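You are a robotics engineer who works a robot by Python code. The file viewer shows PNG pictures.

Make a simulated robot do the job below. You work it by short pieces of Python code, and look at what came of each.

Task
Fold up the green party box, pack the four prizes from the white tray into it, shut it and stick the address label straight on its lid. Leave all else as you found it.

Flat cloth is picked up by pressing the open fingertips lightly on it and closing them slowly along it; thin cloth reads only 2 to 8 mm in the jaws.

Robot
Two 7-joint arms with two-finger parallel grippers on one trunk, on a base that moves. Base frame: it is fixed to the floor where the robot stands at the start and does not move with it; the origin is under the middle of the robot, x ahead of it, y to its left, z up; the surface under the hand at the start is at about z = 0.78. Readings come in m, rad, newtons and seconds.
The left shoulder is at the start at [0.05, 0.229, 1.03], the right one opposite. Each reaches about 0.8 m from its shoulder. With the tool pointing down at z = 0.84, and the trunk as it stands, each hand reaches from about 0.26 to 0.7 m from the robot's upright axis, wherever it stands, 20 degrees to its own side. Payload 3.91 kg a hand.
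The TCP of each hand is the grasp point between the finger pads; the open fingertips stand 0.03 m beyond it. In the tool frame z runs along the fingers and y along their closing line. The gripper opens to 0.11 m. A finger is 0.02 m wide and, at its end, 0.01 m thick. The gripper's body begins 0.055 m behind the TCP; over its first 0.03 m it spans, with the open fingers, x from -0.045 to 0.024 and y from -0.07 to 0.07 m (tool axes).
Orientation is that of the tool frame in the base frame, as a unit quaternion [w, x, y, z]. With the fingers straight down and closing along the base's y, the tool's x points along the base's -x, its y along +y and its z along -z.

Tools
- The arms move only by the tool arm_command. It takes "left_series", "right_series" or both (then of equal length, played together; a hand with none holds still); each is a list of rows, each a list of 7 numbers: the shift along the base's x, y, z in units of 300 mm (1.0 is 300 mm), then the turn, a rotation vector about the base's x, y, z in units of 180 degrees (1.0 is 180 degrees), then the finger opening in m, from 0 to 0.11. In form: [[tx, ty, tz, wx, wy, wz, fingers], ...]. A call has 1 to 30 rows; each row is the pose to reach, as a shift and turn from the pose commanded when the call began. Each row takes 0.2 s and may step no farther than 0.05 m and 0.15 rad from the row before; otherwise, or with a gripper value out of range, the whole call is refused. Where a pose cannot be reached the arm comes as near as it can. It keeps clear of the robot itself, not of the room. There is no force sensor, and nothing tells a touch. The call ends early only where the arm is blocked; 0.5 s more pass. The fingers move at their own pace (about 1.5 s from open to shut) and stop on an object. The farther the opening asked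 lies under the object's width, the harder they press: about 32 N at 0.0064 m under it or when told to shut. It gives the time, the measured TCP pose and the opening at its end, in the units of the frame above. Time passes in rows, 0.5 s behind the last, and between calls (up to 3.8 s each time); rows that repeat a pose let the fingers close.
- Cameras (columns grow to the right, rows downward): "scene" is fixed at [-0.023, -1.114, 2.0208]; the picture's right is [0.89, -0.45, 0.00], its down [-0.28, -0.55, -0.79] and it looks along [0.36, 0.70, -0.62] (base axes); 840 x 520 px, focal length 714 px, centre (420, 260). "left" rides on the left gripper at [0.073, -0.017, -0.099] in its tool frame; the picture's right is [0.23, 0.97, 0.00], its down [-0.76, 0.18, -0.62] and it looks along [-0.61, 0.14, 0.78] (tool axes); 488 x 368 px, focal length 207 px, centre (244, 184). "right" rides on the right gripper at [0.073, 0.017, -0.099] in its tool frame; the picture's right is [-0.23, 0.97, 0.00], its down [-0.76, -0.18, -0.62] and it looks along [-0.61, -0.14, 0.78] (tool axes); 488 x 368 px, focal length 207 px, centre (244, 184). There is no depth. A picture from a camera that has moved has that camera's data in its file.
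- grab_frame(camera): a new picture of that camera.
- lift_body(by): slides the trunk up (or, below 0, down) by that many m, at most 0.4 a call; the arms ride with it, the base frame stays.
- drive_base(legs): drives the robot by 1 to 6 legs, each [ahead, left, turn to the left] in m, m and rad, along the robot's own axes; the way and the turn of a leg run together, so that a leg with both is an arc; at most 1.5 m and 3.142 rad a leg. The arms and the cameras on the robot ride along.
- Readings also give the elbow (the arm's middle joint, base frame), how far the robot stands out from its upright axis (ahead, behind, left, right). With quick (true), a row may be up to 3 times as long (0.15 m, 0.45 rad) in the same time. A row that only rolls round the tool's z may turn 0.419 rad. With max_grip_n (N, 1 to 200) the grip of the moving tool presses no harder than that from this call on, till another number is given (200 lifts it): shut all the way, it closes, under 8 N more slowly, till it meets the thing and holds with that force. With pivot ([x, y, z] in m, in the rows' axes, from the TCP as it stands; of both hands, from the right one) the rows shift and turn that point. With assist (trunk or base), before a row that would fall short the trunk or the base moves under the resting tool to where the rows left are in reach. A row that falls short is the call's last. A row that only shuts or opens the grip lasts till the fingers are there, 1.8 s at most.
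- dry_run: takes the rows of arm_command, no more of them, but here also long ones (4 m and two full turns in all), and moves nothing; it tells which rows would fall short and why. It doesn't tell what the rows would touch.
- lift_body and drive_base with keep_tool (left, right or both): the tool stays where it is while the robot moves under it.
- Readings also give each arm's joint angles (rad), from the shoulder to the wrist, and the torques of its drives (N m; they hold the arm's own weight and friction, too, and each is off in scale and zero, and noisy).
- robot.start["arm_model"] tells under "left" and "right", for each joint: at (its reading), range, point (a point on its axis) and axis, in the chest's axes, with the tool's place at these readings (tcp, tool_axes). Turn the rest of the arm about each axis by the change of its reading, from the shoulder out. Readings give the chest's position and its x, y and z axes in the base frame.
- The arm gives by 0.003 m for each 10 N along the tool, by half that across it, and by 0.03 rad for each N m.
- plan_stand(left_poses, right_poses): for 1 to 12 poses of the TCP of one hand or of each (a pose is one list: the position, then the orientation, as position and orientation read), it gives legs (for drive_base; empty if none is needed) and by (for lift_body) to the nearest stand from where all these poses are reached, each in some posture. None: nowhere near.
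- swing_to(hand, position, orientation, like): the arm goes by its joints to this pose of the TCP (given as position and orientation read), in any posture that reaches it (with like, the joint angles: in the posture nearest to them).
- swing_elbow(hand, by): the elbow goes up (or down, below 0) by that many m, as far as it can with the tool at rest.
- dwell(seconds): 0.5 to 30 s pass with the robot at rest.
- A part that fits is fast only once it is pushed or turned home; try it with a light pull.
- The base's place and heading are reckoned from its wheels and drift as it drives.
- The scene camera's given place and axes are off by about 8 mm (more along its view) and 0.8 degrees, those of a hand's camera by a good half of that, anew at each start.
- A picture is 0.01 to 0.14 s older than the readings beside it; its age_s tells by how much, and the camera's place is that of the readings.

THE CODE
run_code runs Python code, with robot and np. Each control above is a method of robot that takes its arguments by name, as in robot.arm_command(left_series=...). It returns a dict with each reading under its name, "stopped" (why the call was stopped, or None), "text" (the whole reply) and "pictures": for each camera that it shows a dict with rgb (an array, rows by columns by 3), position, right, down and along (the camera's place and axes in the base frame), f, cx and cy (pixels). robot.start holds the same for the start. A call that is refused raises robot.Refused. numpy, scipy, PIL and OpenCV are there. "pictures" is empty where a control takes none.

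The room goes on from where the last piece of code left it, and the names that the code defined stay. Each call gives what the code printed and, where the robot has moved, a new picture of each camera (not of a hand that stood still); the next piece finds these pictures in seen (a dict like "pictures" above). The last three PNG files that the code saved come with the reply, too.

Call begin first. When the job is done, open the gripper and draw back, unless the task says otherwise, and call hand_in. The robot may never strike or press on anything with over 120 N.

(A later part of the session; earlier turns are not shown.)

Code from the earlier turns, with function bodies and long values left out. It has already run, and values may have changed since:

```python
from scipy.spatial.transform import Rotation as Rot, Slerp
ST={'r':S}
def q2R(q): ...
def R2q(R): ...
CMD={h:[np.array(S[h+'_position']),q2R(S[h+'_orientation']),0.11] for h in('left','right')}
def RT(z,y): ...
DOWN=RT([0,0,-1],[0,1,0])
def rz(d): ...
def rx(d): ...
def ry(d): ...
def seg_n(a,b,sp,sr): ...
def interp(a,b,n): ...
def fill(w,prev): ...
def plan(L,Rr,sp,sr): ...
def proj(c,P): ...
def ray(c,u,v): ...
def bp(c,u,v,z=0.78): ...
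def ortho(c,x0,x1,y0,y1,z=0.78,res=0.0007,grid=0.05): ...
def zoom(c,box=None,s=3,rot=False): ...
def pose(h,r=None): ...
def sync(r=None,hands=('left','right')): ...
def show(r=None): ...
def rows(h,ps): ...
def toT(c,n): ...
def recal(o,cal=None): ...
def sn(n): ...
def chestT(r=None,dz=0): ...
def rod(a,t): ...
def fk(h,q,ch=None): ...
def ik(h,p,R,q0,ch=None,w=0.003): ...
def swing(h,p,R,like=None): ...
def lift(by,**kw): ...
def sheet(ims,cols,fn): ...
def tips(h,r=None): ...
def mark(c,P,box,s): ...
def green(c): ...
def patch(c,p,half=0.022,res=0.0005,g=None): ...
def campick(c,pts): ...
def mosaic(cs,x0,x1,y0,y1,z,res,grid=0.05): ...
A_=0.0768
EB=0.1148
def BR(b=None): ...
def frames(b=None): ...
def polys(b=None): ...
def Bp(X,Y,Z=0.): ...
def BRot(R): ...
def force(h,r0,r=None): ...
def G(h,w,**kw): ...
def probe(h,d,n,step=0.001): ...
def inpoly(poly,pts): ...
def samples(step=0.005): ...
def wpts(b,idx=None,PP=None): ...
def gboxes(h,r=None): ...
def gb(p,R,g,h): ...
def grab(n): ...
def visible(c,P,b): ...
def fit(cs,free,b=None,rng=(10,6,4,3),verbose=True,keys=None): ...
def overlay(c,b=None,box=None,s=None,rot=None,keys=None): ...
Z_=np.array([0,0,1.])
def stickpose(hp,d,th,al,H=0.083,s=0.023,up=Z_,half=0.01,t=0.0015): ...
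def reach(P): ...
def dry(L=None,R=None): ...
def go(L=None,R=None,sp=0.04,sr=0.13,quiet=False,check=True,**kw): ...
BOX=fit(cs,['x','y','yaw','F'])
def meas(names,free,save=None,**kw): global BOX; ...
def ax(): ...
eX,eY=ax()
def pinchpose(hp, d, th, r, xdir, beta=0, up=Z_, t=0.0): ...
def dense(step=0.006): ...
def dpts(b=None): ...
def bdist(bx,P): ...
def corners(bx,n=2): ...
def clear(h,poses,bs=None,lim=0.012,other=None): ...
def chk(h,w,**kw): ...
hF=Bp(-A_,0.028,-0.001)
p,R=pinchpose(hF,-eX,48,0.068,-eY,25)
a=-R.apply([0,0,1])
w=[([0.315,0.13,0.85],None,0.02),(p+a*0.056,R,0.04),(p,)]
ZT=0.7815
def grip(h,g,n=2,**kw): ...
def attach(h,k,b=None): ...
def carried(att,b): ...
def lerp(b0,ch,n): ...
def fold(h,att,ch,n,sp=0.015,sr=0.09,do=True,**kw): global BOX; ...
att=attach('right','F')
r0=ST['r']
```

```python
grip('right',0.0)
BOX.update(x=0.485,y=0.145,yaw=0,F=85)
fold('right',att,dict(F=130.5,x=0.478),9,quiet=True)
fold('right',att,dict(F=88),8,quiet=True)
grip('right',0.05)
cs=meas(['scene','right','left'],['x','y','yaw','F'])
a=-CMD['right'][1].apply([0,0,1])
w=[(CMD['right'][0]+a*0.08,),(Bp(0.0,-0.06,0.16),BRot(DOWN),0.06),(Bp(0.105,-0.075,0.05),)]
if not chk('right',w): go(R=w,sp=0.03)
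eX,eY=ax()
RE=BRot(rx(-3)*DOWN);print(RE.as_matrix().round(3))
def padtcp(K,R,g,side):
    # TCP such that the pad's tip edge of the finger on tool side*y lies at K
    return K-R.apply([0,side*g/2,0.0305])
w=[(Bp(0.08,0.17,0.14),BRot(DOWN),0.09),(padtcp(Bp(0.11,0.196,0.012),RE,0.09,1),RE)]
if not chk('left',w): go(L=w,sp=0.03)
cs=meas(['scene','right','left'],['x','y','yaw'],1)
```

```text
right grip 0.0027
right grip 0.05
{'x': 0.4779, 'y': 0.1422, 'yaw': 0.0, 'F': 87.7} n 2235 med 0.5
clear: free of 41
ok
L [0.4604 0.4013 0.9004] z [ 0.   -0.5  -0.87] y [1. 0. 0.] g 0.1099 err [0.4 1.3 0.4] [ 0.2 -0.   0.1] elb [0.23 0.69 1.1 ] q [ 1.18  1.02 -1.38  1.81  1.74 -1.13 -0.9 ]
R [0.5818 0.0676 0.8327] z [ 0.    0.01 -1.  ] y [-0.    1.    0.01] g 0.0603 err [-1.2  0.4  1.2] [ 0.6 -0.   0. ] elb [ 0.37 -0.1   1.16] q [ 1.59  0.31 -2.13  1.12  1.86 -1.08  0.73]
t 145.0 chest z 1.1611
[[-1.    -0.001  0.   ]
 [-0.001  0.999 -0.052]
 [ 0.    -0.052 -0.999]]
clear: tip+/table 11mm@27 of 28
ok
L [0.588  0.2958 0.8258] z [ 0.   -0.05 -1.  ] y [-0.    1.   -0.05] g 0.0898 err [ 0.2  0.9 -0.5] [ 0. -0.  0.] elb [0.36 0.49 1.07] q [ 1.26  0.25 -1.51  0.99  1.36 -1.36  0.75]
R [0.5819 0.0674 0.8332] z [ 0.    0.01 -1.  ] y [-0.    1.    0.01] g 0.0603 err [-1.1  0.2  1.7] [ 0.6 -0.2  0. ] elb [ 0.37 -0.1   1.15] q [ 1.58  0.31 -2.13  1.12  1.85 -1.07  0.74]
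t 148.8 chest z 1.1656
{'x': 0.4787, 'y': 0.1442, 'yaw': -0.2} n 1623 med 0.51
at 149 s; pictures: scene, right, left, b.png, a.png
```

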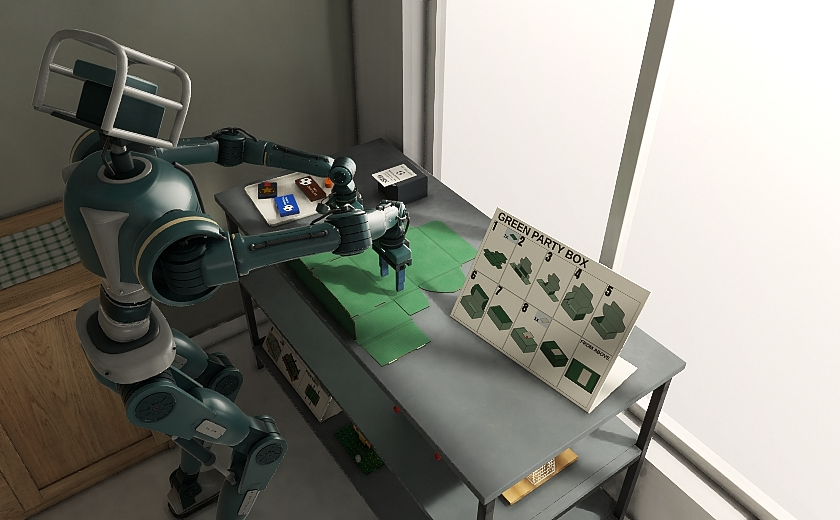

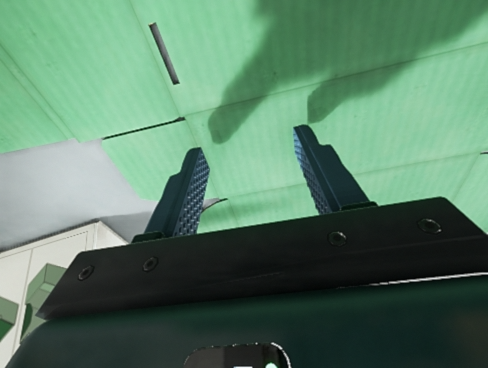

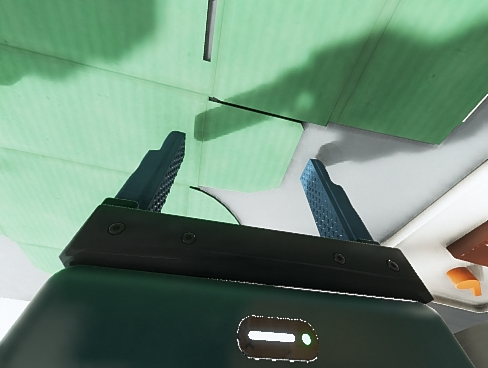

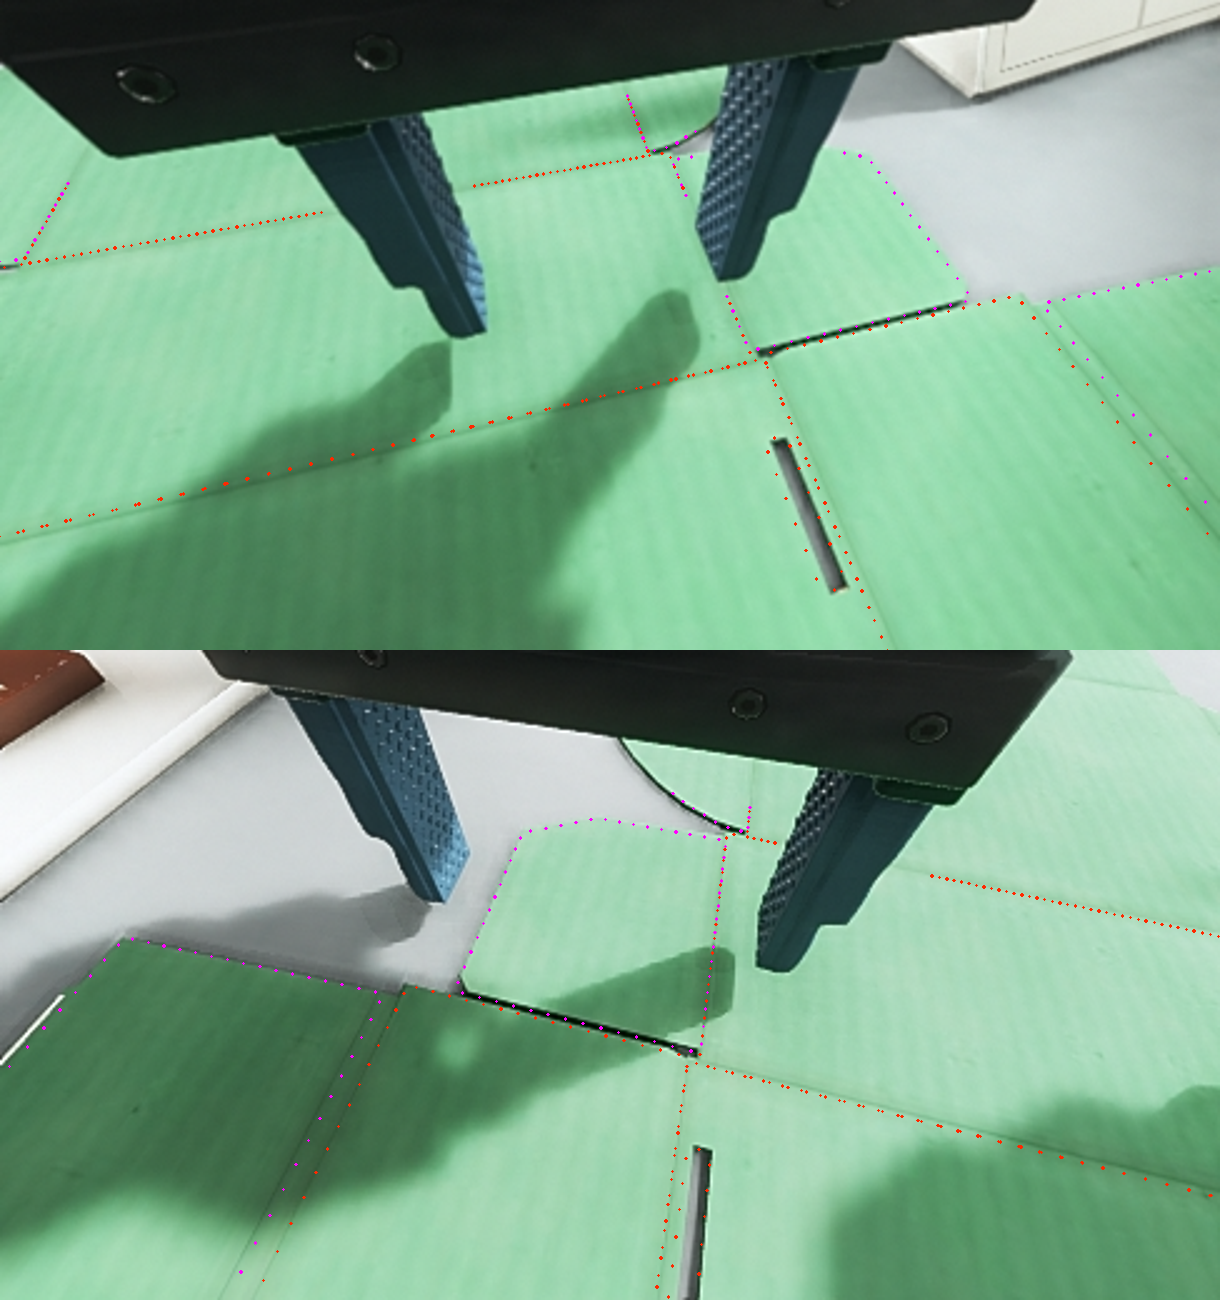

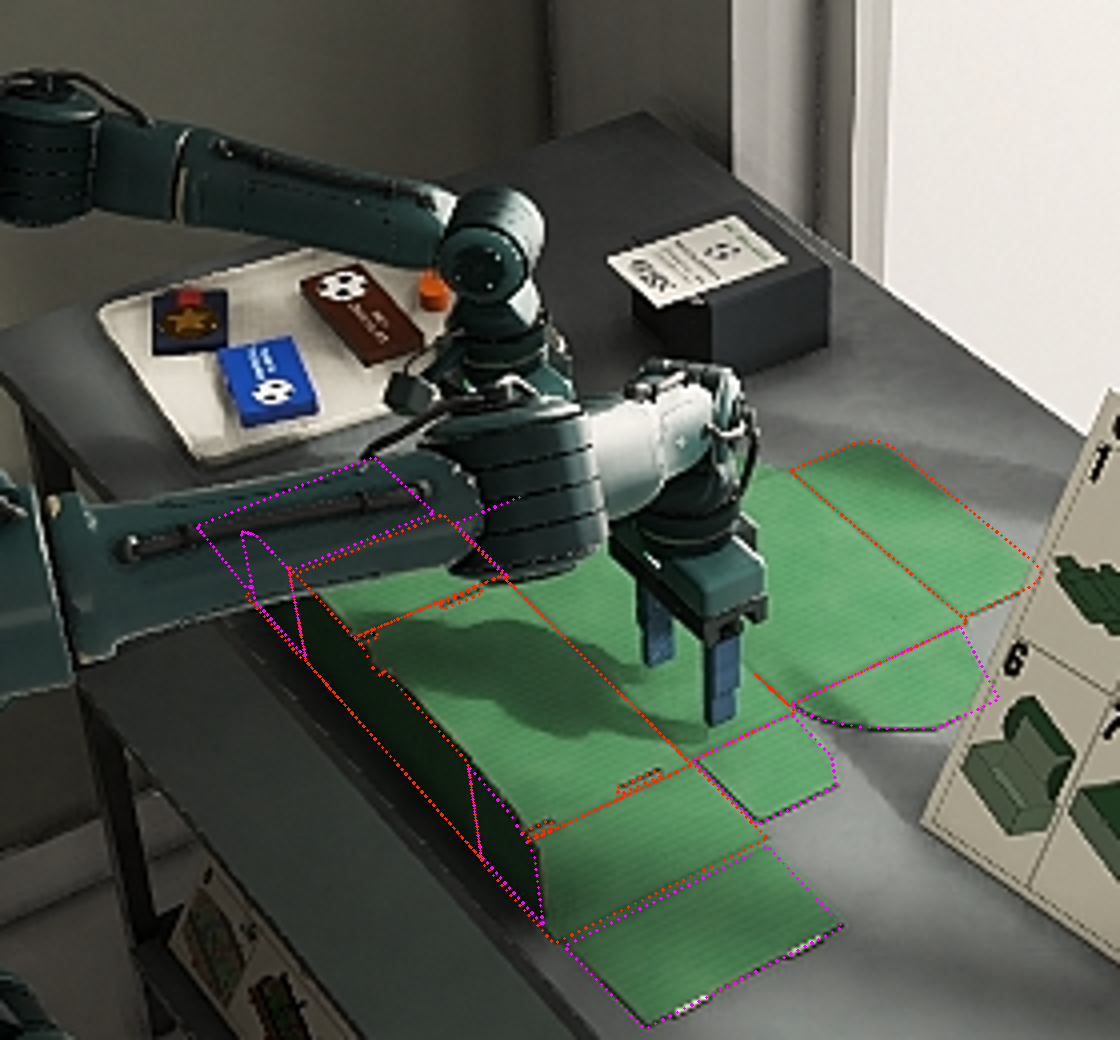

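```python
go(R=[(Bp(0.108,-0.083,0.04),None,0.04)],quiet=True)
go(R=[(Bp(0.108,-0.083,0.0245),)],sp=0.005)
RE=BRot(rx(-4)*DOWN);gE=0.075
go(L=[(padtcp(Bp(0.11,0.196,0.004),RE,gE,1),RE,gE)],sp=0.005)
probe('left',[0,0,-1],8)
p,R=pose('left');print('pad corner',p+R.apply([0,gE/2,0.0305])-Bp(0,0,0))
```

```text
L [0.5879 0.2962 0.8253] z [ 0.   -0.05 -1.  ] y [-0.    1.   -0.05] g 0.0898 err [ 0.   1.3 -1. ] [ 0. -0.  0.] elb [0.36 0.49 1.07] q [ 1.26  0.25 -1.51  0.99  1.36 -1.36  0.75]
R [0.5844 0.061  0.8115] z [ 0.  0. -1.] y [0. 1. 0.] g 0.0403 err [-2.1  0.1  5.5] [ 0.1 -0.  -0.1] elb [ 0.37 -0.09  1.14] q [ 1.53  0.29 -2.12  1.04  1.84 -1.07  0.7 ]
t 150.6 chest z 1.1653
L [0.5903 0.3045 0.8182] z [ 0.   -0.07 -1.  ] y [ 0.    1.   -0.07] g 0.0751 err [ 1.1 -0.1 -0.3] [-0.  -0.1 -0.1] elb [0.36 0.5  1.07] q [ 1.24  0.26 -1.49  0.98  1.37 -1.34  0.7 ]
R [0.5844 0.061  0.8115] z [ 0.  0. -1.] y [0. 1. 0.] g 0.0403 err [-2.1  0.1  5.5] [ 0.1 -0.  -0.1] elb [ 0.37 -0.09  1.14] q [ 1.53  0.29 -2.12  1.04  1.84 -1.07  0.7 ]
t 152.3 chest z 1.1651
[0.5892 0.3046 0.8175] err [-0.7 -0.1  0.2] F [-1.6  1.1  0.9]
[0.5892 0.3046 0.8165] err [1.3 0.6 0.2] F [-1.3  1.2  0.6]
[0.5892 0.3046 0.8155] err [-0.2 -0.3  0.1] F [ 0.2 -0.1 -0.2]
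[0.5892 0.3046 0.8145] err [-0.   0.5  0.2] F [-1.6  1.   0.8]
[0.5892 0.3046 0.8135] err [2.  0.8 0.2] F [-1.4  1.4  0.6]
[0.5892 0.3046 0.8125] err [1.5 0.4 0.7] F [ 0.5 -0.3  0.6]
[0.5892 0.3046 0.8115] err [ 0.3 -0.8  2.7] F [-1.7  1.1  2.9]
pad corner [ 0.110977    0.19486483 -0.00028697]
at 156 s; pictures: scene, right, left
```

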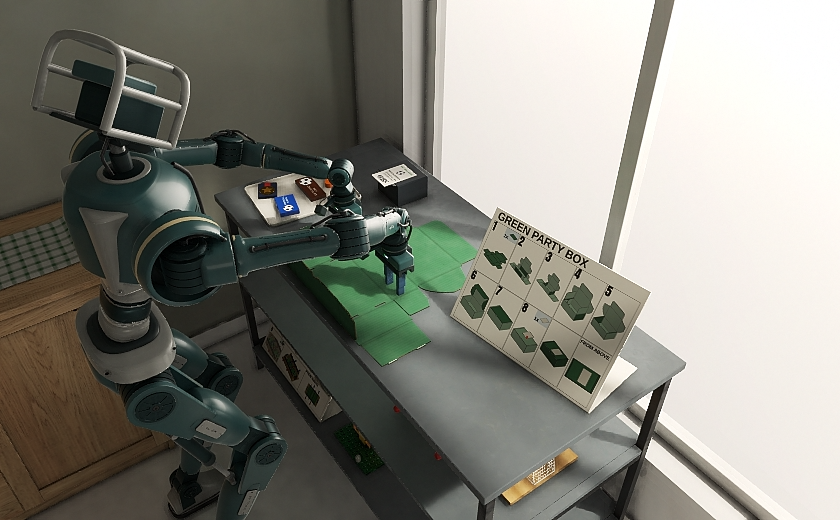

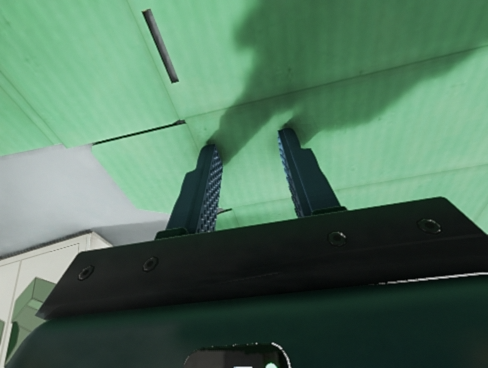

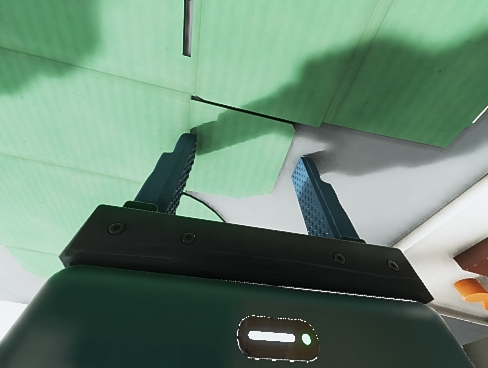

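```python
p0=CMD['left'][0].copy();p0[2]=0.8125
r0=ST['r']
go(L=[(p0,),(p0-eY*0.0115,)],sp=0.003);print(force('left',r0))
pE=CMD['left'][0].copy();Rr=0.070
def arcE(t): return pE+eY*Rr*(np.cos(np.radians(t))-1)+Z_*Rr*np.sin(np.radians(t))
go(L=[(arcE(t),) for t in (2,4,7,10,15,20,25,30)],sp=0.005);print(force('left',r0))
BOX['eBL']=28
cs=meas(['left'],['eBL'],1)
```

```text
L [0.5893 0.2947 0.8136] z [ 0.   -0.07 -1.  ] y [ 0.    1.   -0.07] g 0.0754 err [0.1 1.6 1.1] [ 0.1 -0.1 -0.1] elb [0.36 0.49 1.07] q [ 1.25  0.23 -1.52  0.94  1.38 -1.32  0.71]
R [0.5844 0.061  0.8115] z [ 0.  0. -1.] y [0. 1. 0.] g 0.0403 err [-2.1  0.1  5.5] [ 0.1 -0.  -0.1] elb [ 0.37 -0.1   1.14] q [ 1.53  0.29 -2.12  1.04  1.84 -1.07  0.7 ]
t 156.8 chest z 1.165
[-0.14020631  1.38668145 -1.64582053]
L [0.5884 0.2831 0.8483] z [ 0.   -0.07 -1.  ] y [ 0.01  1.   -0.07] g 0.0749 err [-0.8 -0.6  0.8] [-0.1 -0.2 -0.2] elb [0.37 0.49 1.08] q [ 1.3   0.24 -1.5   1.    1.39 -1.38  0.75]
R [0.5845 0.061  0.8115] z [ 0.  0. -1.] y [0. 1. 0.] g 0.0403 err [-2.   0.1  5.5] [ 0.1 -0.  -0.2] elb [ 0.37 -0.1   1.14] q [ 1.53  0.29 -2.12  1.04  1.84 -1.07  0.7 ]
t 159.6 chest z 1.165
[ 0.56509387 -0.85166123 -2.56952783]
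{'eBL': 1.6} n 282 med 0.5
at 160 s; pictures: scene, left, b.png
```

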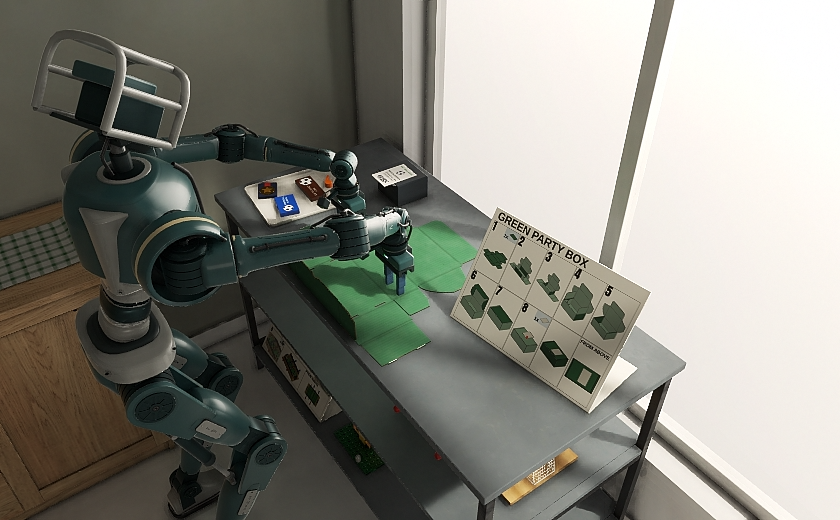

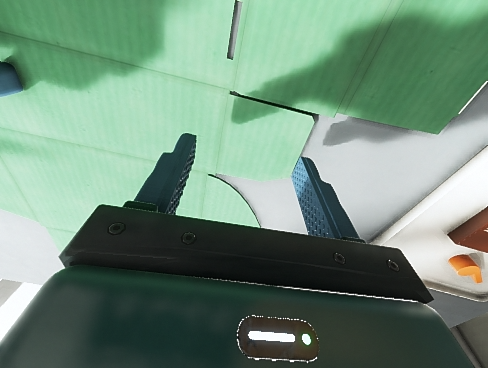

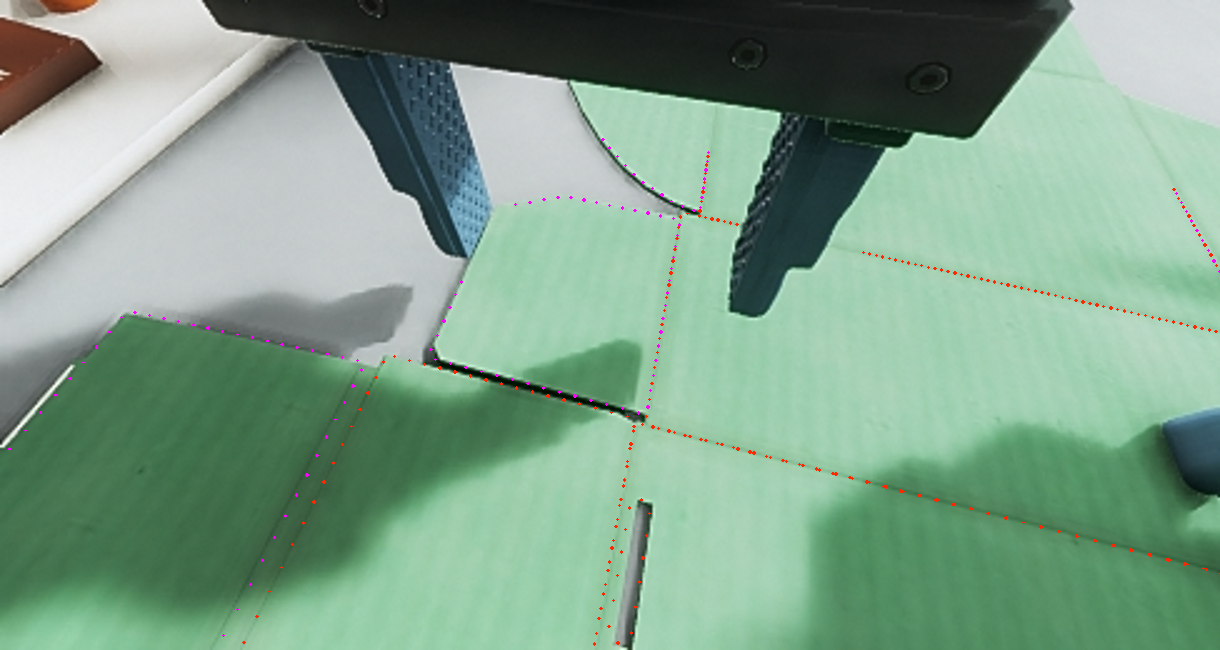

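```python
BOX['eBL']=0
go(L=[(p0+Z_*0.02,),(p0+Z_*0.002,)],sp=0.008,quiet=True)
go(L=[(p0+Z_*0.0005-eY*0.006,)],sp=0.003)
r0=ST['r'];ims=[]
for i in range(6):
    go(L=[(CMD['left'][0]-eY*0.0015,)],quiet=True);p,R=pose('left')
    print(np.round(p+R.apply([0,gE/2,0.0305])-Bp(0,0,0),4),np.round((p-CMD['left'][0])*1000,1),force('left',r0).round(1),ST['r']['left_grip_width'])
    ims.append(zoom(grab('left'),(270,130,340,200),7,True))
sheet(ims,3,'a.png')
```

```text
L [0.5909 0.3004 0.8136] z [ 0.   -0.07 -1.  ] y [ 0.    1.   -0.07] g 0.075 err [1.7 1.8 0.6] [ 0.2 -0.1 -0.1] elb [0.36 0.49 1.07] q [ 1.24  0.24 -1.5   0.95  1.36 -1.33  0.7 ]
R [0.5845 0.061  0.8115] z [ 0. -0. -1.] y [ 0.  1. -0.] g 0.0403 err [-2.   0.1  5.5] [-0.  -0.1 -0.2] elb [ 0.37 -0.1   1.14] q [ 1.53  0.29 -2.12  1.04  1.84 -1.07  0.7 ]
t 162.5 chest z 1.165
[ 0.1114  0.1892 -0.0006] [0.7 1.  1. ] [-0.  -0.7  0.5] 0.0749
[ 0.1103  0.187  -0.002 ] [-0.5  0.4 -0.4] [ 1.3 -0.6 -0. ] 0.0749
[ 0.1105  0.1867 -0.0007] [-0.2  1.5  0.9] [-0.2  0.1  0.7] 0.0749
[ 0.1106  0.1863 -0.0006] [-0.1  2.5  0.8] [-1.5  2.4  0.6] 0.0754
[ 0.1104  0.1852 -0.0009] [-0.3  2.8  0.4] [0.4 3.4 0.1] 0.0755
[ 0.1103  0.1848 -0.0011] [-0.2  3.9  0.2] [-2.1  5.6  1.2] 0.0758
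at 165 s; pictures: scene, left, a.png
```

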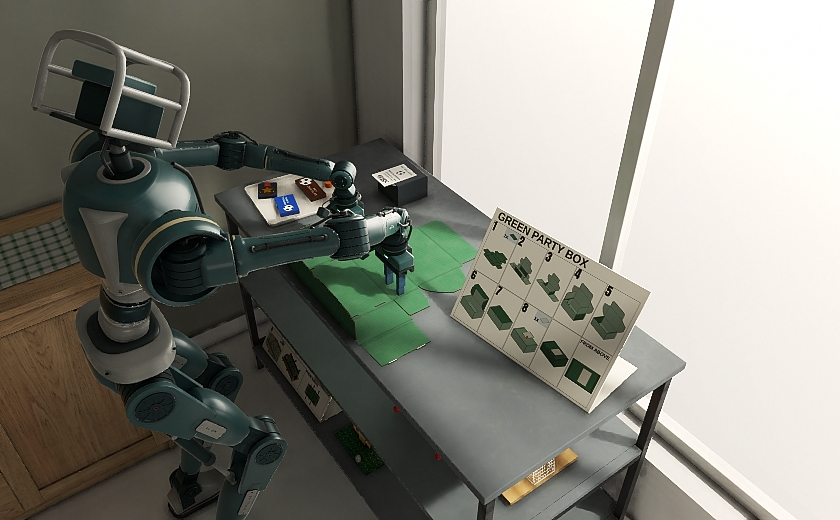

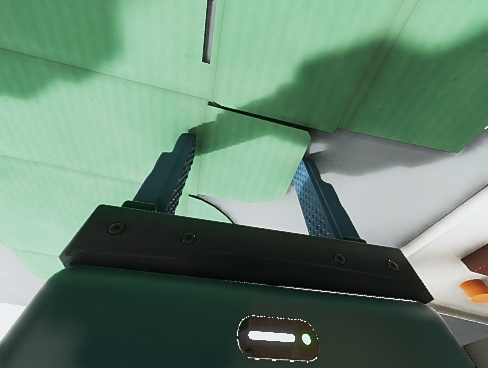

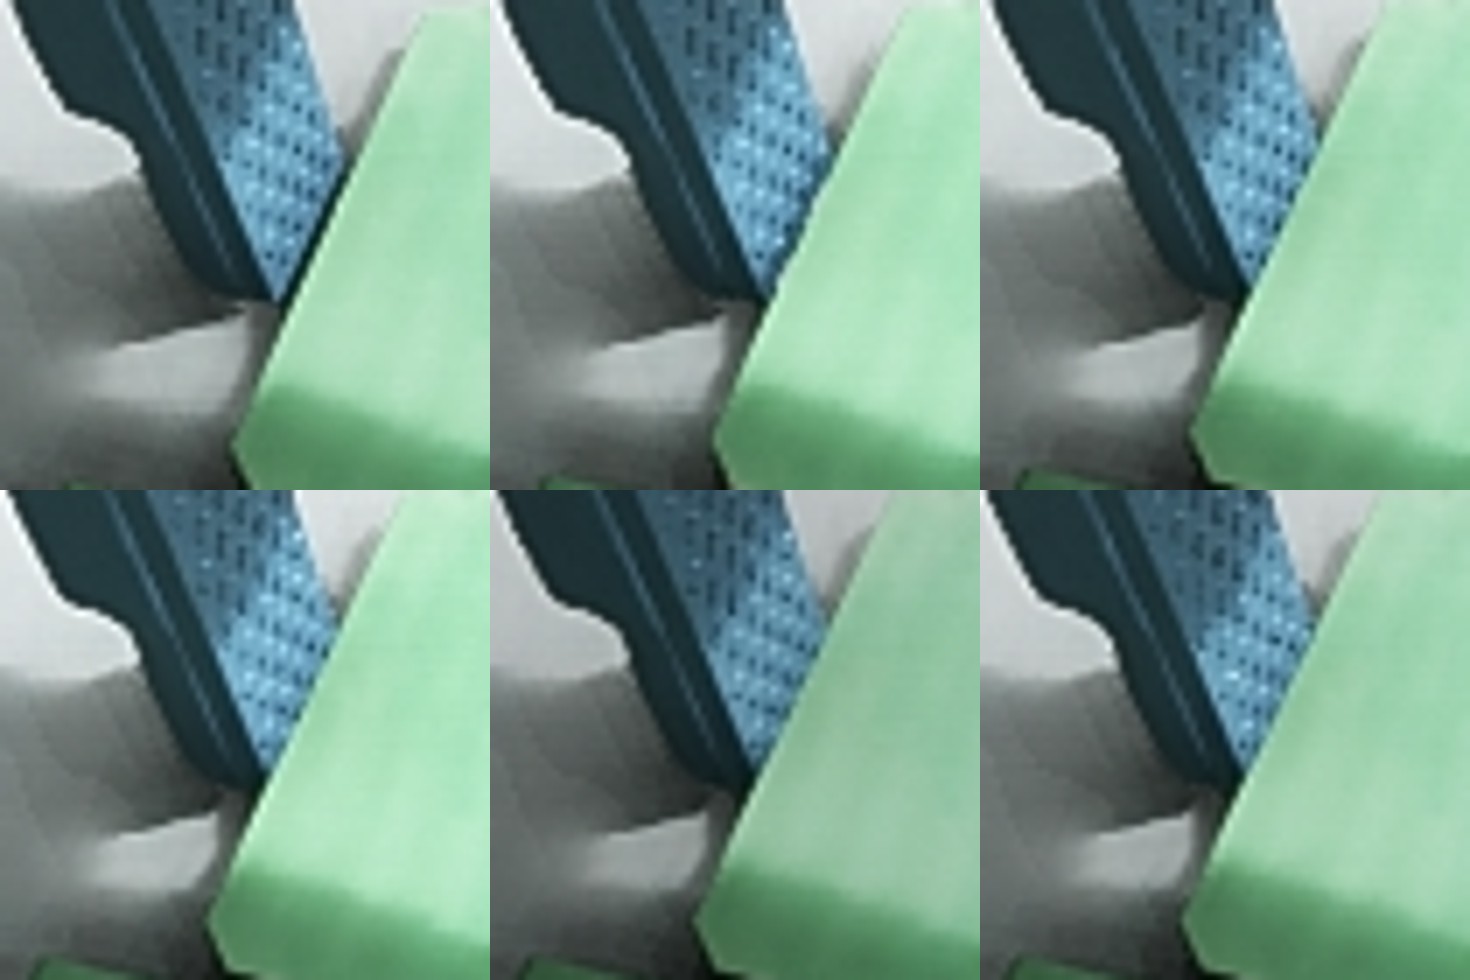

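```python
pE=CMD['left'][0]-eY*0.001;Rr=0.073
go(L=[(arcE(t),) for t in (0,2,4,7,10,15,20,25,30)],sp=0.005);print(force('left',r0))
BOX['eBL']=28
cs=meas(['left'],['eBL'],1)
```

```text
L [0.5896 0.2823 0.8502] z [-0.   -0.06 -1.  ] y [ 0.    1.   -0.06] g 0.0754 err [0.4 3.5 0.7] [0.4 0.  0.1] elb [0.37 0.49 1.08] q [ 1.31  0.23 -1.52  1.    1.4  -1.39  0.76]
R [0.5847 0.0606 0.8115] z [ 0.  0. -1.] y [0. 1. 0.] g 0.0403 err [-1.7 -0.2  5.5] [ 0.1 -0.2 -0.2] elb [ 0.37 -0.1   1.14] q [ 1.53  0.29 -2.12  1.05  1.84 -1.07  0.7 ]
t 168.2 chest z 1.1632
[1.45822831 2.74980153 0.56721525]
{'eBL': 37.5} n 304 med 0.5
at 168 s; pictures: scene, left, b.png
```

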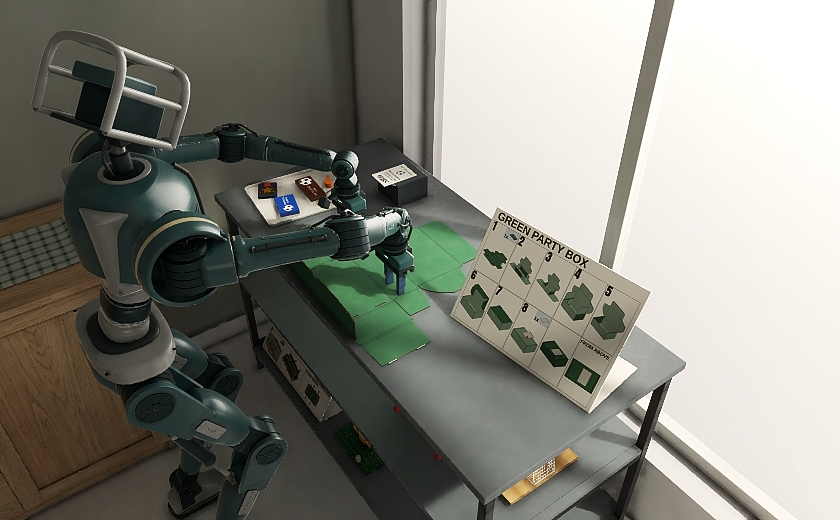

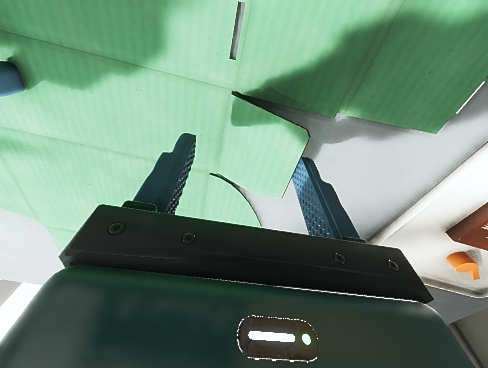

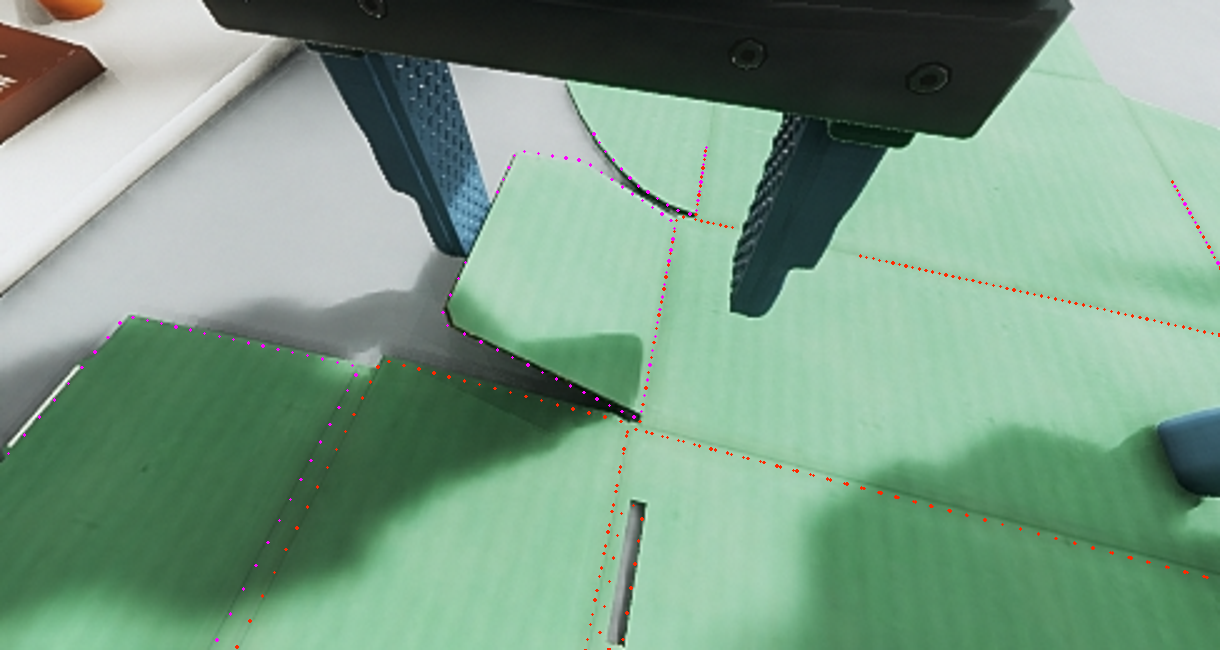

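```python
w=[(arcE(t),) for t in (35,40,45)]+[(padtcp(Bp(0.11,0.145,0.053),RE,gE,1),),(padtcp(Bp(0.11,0.1135,0.055),RE,gE,1),)]
go(L=w,sp=0.006)
BOX['eBL']=90;cs=meas(['left'],['eBL'])
go(L=[(padtcp(Bp(0.11,0.18,0.05),RE,gE,1)+[0,0,0],None,0.11)],sp=0.015)
BOX['eBL']=48;cs=meas(['left','right'],['eBL','x','y','yaw'],1)
```

```text
L [0.5893 0.2225 0.869 ] z [ 0.   -0.07 -1.  ] y [ 0.    1.   -0.07] g 0.0749 err [ 0.3  0.5 -0.5] [-0.  -0.1 -0.1] elb [0.37 0.44 1.09] q [ 1.34  0.07 -1.49  0.88  1.4  -1.42  0.8 ]
R [0.5847 0.0606 0.8115] z [ 0.  0. -1.] y [0. 1. 0.] g 0.0403 err [-1.7 -0.2  5.5] [ 0.1 -0.2 -0.2] elb [ 0.37 -0.1   1.14] q [ 1.53  0.29 -2.12  1.05  1.84 -1.07  0.7 ]
t 171.6 chest z 1.1632
{'eBL': 92.2} n 322 med 1.5
L [0.5887 0.2893 0.8642] z [ 0.   -0.07 -1.  ] y [ 0.01  1.   -0.07] g 0.1101 err [-0.5  0.7 -0.3] [-0.  -0.3 -0.1] elb [0.37 0.5  1.09] q [ 1.33  0.26 -1.5   1.04  1.42 -1.41  0.77]
R [0.5847 0.0607 0.8115] z [ 0.  0. -1.] y [0. 1. 0.] g 0.0403 err [-1.7 -0.1  5.5] [ 0.1 -0.2 -0.1] elb [ 0.37 -0.1   1.14] q [ 1.53  0.29 -2.12  1.05  1.84 -1.07  0.7 ]
t 173.0 chest z 1.1619
{'eBL': 54.4, 'x': 0.4783, 'y': 0.1426, 'yaw': -0.3} n 566 med 0.7
at 173 s; pictures: scene, left, b.png
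```

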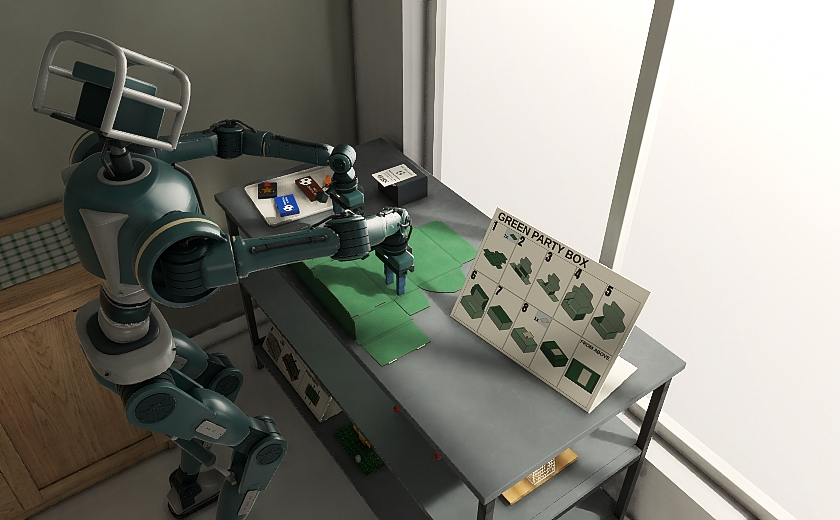

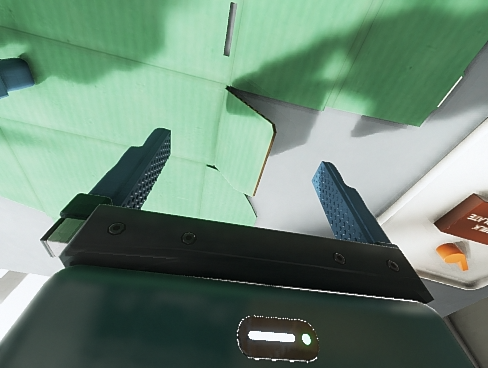

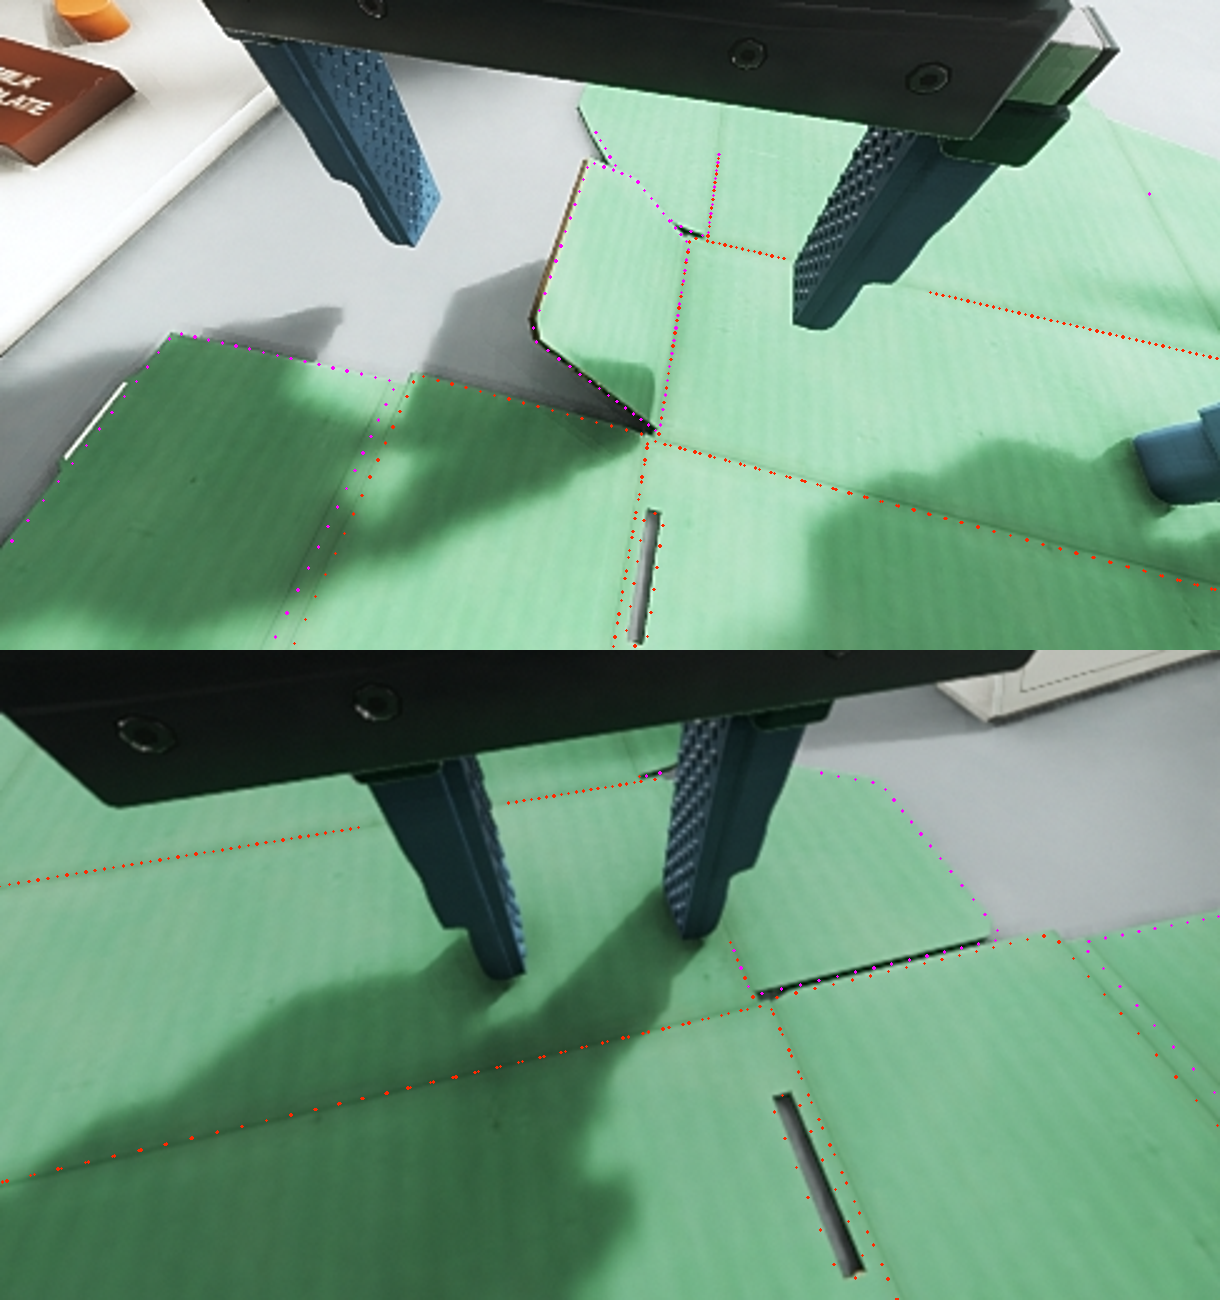

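```python
go(L=[(CMD['left'][0]+[0,0,0.07],),([0.47,0.36,0.97],DOWN)],R=[(CMD['right'][0]+[0,0,0.12],),([0.42,-0.05,0.97],DOWN,0.11)],quiet=True)
cs0=meas(['left','right','scene'],['eBL','x','y','yaw','F'])
r=robot.drive_base(legs=[[0.04,-0.055,0]]);ST['r']=r;sync();show();print(r['robot x, y, heading'],r['stands out'],r['stopped'],chestT()[0])
cs=[grab('left'),grab('right')];b1=fit(cs,['x','y','yaw']);b2=fit([grab('scene')],['x','y','yaw']);fit(cs0[:2],['x','y','yaw'])
overlay(grab('scene')).save('a.png')
```

```text
{'eBL': 55.5, 'x': 0.4781, 'y': 0.1427, 'yaw': -0.2, 'F': 89.2} n 1985 med 0.49
L [0.5095 0.3047 0.9693] z [-0.  0. -1.] y [0. 1. 0.] g 0.1101 err [0. 0. 0.] [0. 0. 0.] elb [0.36 0.56 1.14] q [ 1.48  0.7  -1.46  1.81  1.52 -1.64  1.1 ]
R [ 0.4588 -0.1044  0.9701] z [-0.    0.01 -1.  ] y [0.   1.   0.01] g 0.1097 err [0. 0. 0.] [0. 0. 0.] elb [ 0.27 -0.33  1.24] q [ 2.07  1.   -2.17  2.04  1.74 -1.3   0.94]
t 176.6 chest z 1.1596
[0.0377, 0.1573, 0.145] [0.498, 0.295, 0.475, 0.552] None [0.05788551 0.15209888 1.1596    ]
{'x': 0.4788, 'y': 0.1431, 'yaw': 0.0} n 897 med 0.48
{'x': 0.4784, 'y': 0.1428, 'yaw': -0.2} n 924 med 0.42
{'x': 0.4783, 'y': 0.1426, 'yaw': -0.3} n 1064 med 0.5
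at 177 s; pictures: scene, right, left, a.png
```

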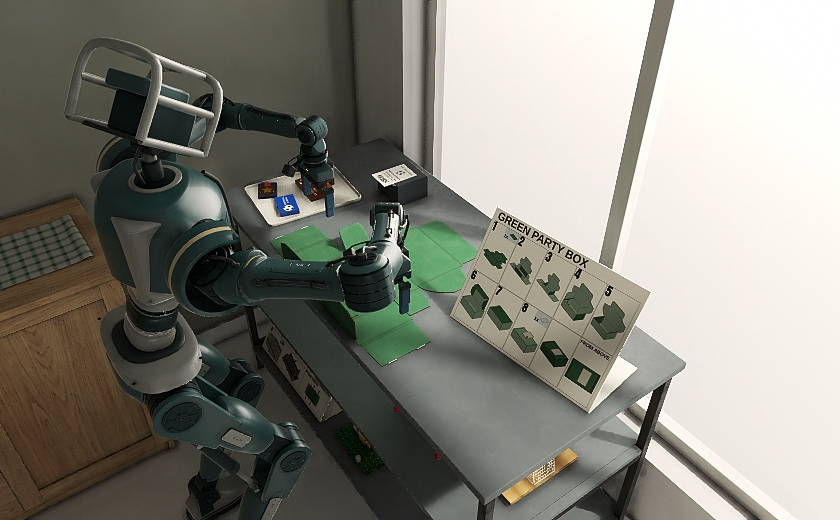

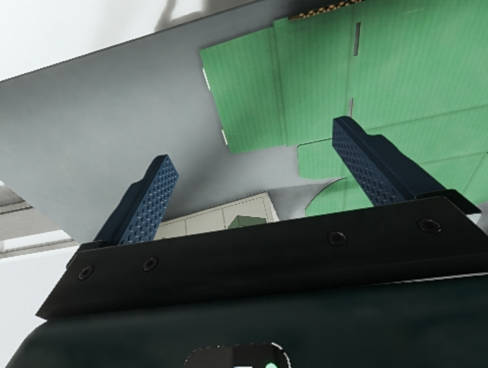

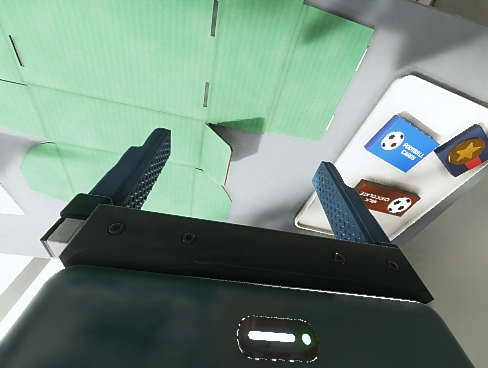

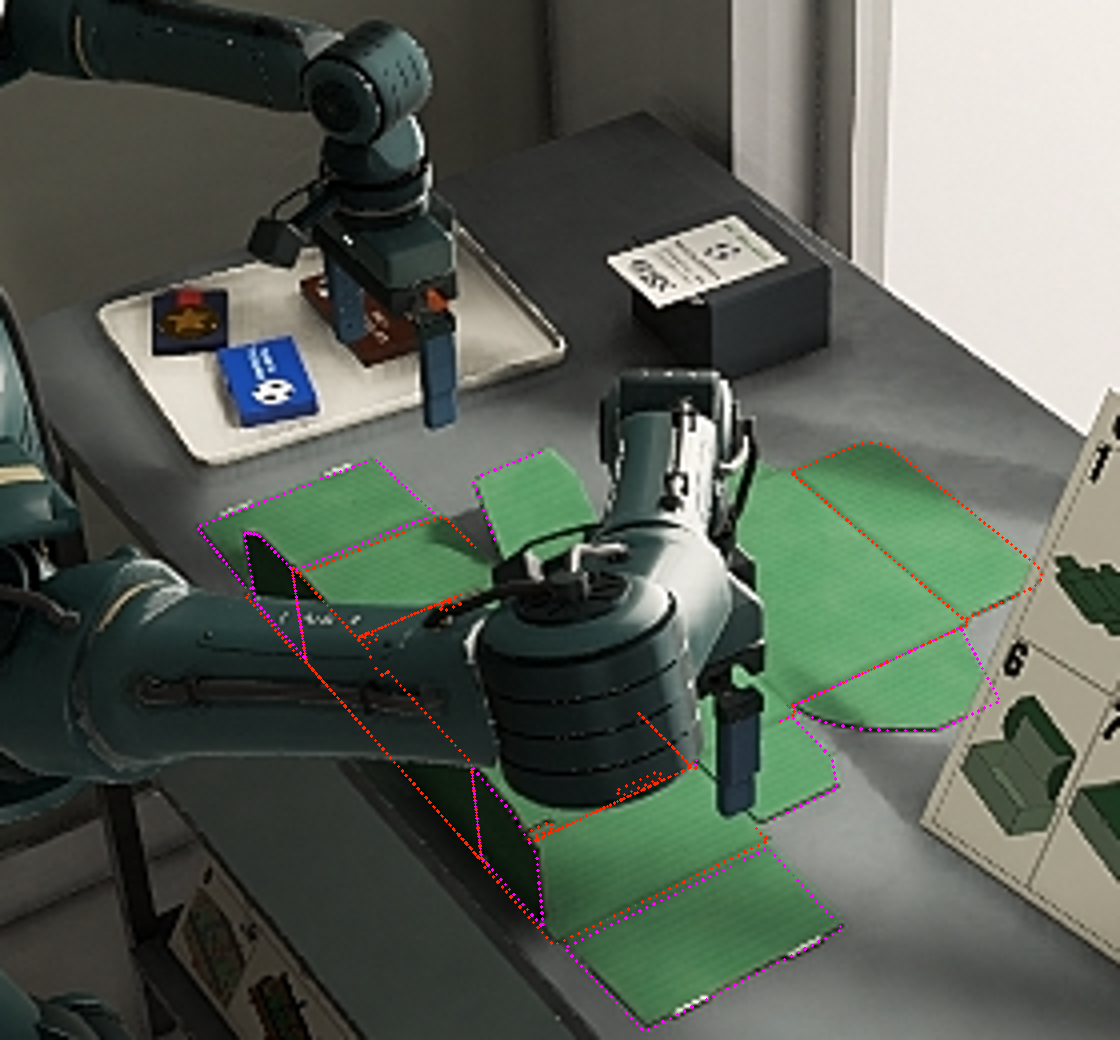

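```python
def graspon(k,pt,a,x):
    # a: flat direction from TCP toward the gripper body, x: rough flat direction of the camera side
    a=np.array([*a,0.]);a/=np.linalg.norm(a);x=np.array([*x,0.]);x=x-a*(x@a);x/=np.linalg.norm(x)
    return (k,np.array([*pt,0.]),RT(-a,np.cross(-a,x)))
def sched(b0,keys,step=6):
    out=[];b=b0
    for ch in keys:
        n=max(1,int(np.ceil(max(abs(v-b[k])*(500 if k in('x','y','z') else 1) for k,v in ch.items())/step)));out+=lerp(b,ch,n);b=out[-1]
    return out
def ikpath(h,ws,dz=0,q0=None):
    ch=chestT(dz=dz);q=np.array(ST['r'][h+'_joint angles'] if q0 is None else q0);es=[];qs=[]
    for w in ws:
        q,e=ik(h,w[0],w[1],q,ch,w=0.002);es.append(e);qs.append(q)
    qs=np.array(qs);print('dz',dz,'max err %.4f@%d'%(max(es),np.argmax(es)),'q min',qs.min(0).round(2),'max',qs.max(0).round(2));return qs
def sc_(d): return np.sin(np.radians(d)),np.cos(np.radians(d))
BOX.update(F=88.5,eBL=55)
for be,r0_,e0 in((30,0.052,0.060),(38,0.052,0.062),(45,0.052,0.062)):
    att=graspon('eBL',(A_+r0_,EB+e0),sc_(be),(-1,0))
    bs=[BOX]+sched(BOX,[dict(B=45,eBL=45),dict(B=92,eBL=12),dict(B=105,eBL=4),dict(B=131,eBL=2)])
    ws=[(*carried(att,b),0.003) for b in bs]
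    print(be);clear('left',ws,bs)
    for dz in (0,-0.08): ikpath('left',ws,dz)
```

```text
30
clear: cam/table -18mm@24, rail/table -4mm@24, cam/iL -3mm@24, rail/iL -3mm@24, tip+/eBL 1mm@11, fin-/eBL 1mm@7, fin+/eBL 1mm@11, tip-/eBL 1mm@13, body/iL 8mm@24, body/table 8mm@24 of 25
dz 0 max err 0.0124@0 q min [ 0.24  0.07 -1.23  0.14  1.62 -1.8  -2.17] max [ 1.23  0.85 -0.57  1.61  1.98 -0.77  0.08]
dz -0.08 max err 0.0002@0 q min [ 0.33  0.19 -1.21  0.4   1.67 -1.89 -1.91] max [ 1.31  0.93 -0.58  1.81  1.96 -0.74  0.22]
38
clear: cam/table -4mm@24, tip-/eBL 1mm@7, tip+/eBL 1mm@16, fin-/eBL 1mm@5, fin+/eBL 1mm@17, rail/iL 2mm@24, rail/table 2mm@24, cam/iL 7mm@24, tip-/sL 11mm@24, tip-/table 11mm@24 of 25
dz 0 max err 0.0333@0 q min [ 0.3   0.06 -1.25  0.13  1.65 -1.9  -1.95] max [ 1.24  0.9  -0.72  1.72  1.83 -0.57  0.02]
dz -0.08 max err 0.0158@0 q min [ 0.9   0.07 -1.82  0.15  2.07 -1.99 -1.88] max [ 1.54  1.16 -1.35  1.91  2.39 -0.34  0.02]
45
clear: fin-/eBL 1mm@7, tip-/eBL 1mm@9, tip+/eBL 1mm@16, fin+/eBL 1mm@17, cam/table 8mm@24, rail/table 8mm@24, rail/iL 8mm@24, tip-/sL 9mm@24, tip-/table 9mm@24 of 25
dz 0 max err 0.0515@0 q min [ 0.43  0.05 -1.26  0.13  1.56 -1.98 -1.6 ] max [ 1.25  0.98 -0.92  1.81  1.78 -0.41 -0.02]
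dz -0.08 max err 0.0346@0 q min [ 1.44  0.06 -2.33  0.19  2.01 -1.99 -1.59] max [ 1.89  1.12 -2.05  1.99  2.84 -0.05 -0.09]
at 177 s; pictures: none, as the robot has not moved
```

```python
att1=graspon('eBL',(A_+0.048,EB+0.055),sc_(22),(-1,0))
bs1=[BOX]+sched(BOX,[dict(B=50,eBL=55),dict(B=84,eBL=45)])
ws=[(*carried(att1,b),0.003) for b in bs1];clear('left',ws,bs1,lim=0.02)
for dz in (0,-0.05): ikpath('left',ws,dz)
for be,r0_,e0 in((50,0.056,0.062),(55,0.056,0.064)):
    att2=graspon('eBL',(A_+r0_,EB+e0),sc_(be),(-1,0));b0={**BOX,'B':36}
    bs=[b0]+sched(b0,[dict(B=55,eBL=45),dict(B=92,eBL=12),dict(B=105,eBL=4),dict(B=131,eBL=2)])
    ws=[(*carried(att2,b),0.003) for b in bs]
    print(be);clear('left',ws,bs,lim=0.02)
    for dz in (0,-0.05): ikpath('left',ws,dz)
```

```text
clear: fin-/eBL 1mm@10, tip-/eBL 1mm@10, tip+/eBL 1mm@8, fin+/eBL 1mm@8, cam/table 4mm@15, cam/iL 4mm@15, cam/tL 8mm@15, body/eFL 9mm@15, rail/eFL 12mm@15, tip+/table 12mm@0, cam/sL 13mm@15, cam/eFL 14mm@12, tip-/table 20mm@0 of 16
dz 0 max err 0.0001@0 q min [ 0.52  0.27 -1.22  0.55  0.73 -1.63  0.08] max [ 1.16  0.99 -1.11  1.91  1.82 -0.21  0.42]
dz -0.05 max err 0.0001@0 q min [ 0.61  0.35 -1.22  0.73  0.75 -1.67  0.21] max [ 1.21  1.06 -1.11  2.03  1.86 -0.3   0.47]
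50
clear: tip-/eBL 1mm@8, fin-/eBL 1mm@15, tip+/eBL 1mm@6, fin+/eBL 1mm@7, rail/eFL 6mm@19, rail/dL 10mm@19, tip-/sL 11mm@19, tip-/table 11mm@19, body/eFL 11mm@19, body/dL 12mm@19, rail/iL 14mm@19, rail/table 14mm@19, cam/table 19mm@19, tip+/sL 20mm@19, tip+/table 20mm@19 of 20
dz 0 max err 0.0000@0 q min [ 0.6   0.49 -1.33  1.1   1.19 -1.54 -1.16] max [ 1.19  1.04 -1.15  1.88  1.75 -0.33  0.12]
dz -0.05 max err 0.0000@0 q min [ 0.68  0.53 -1.3   1.17  1.17 -1.61 -1.06] max [ 1.26  1.1  -1.12  1.99  1.78 -0.42  0.19]
55
clear: fin+/eBL 1mm@7, tip-/eBL 1mm@19, fin-/eBL 1mm@19, tip+/eBL 1mm@7, rail/eFL 3mm@19, body/dL 5mm@19, rail/dL 7mm@19, body/eFL 9mm@19, tip-/sL 10mm@19, tip-/table 10mm@19, rail/iL 17mm@19, rail/table 18mm@19, tip+/sL 19mm@19, tip+/table 19mm@19 of 20
dz 0 max err 0.0001@0 q min [ 0.59  0.44 -1.34  1.    0.88 -1.63 -0.99] max [ 1.21  1.04 -1.14  1.93  1.76 -0.41  0.08]
dz -0.05 max err 0.0000@0 q min [ 0.69  0.47 -1.31  1.08  0.93 -1.7  -0.92] max [ 1.28  1.1  -1.14  2.04  1.79 -0.5   0.16]
at 177 s; pictures: none, as the robot has not moved
```

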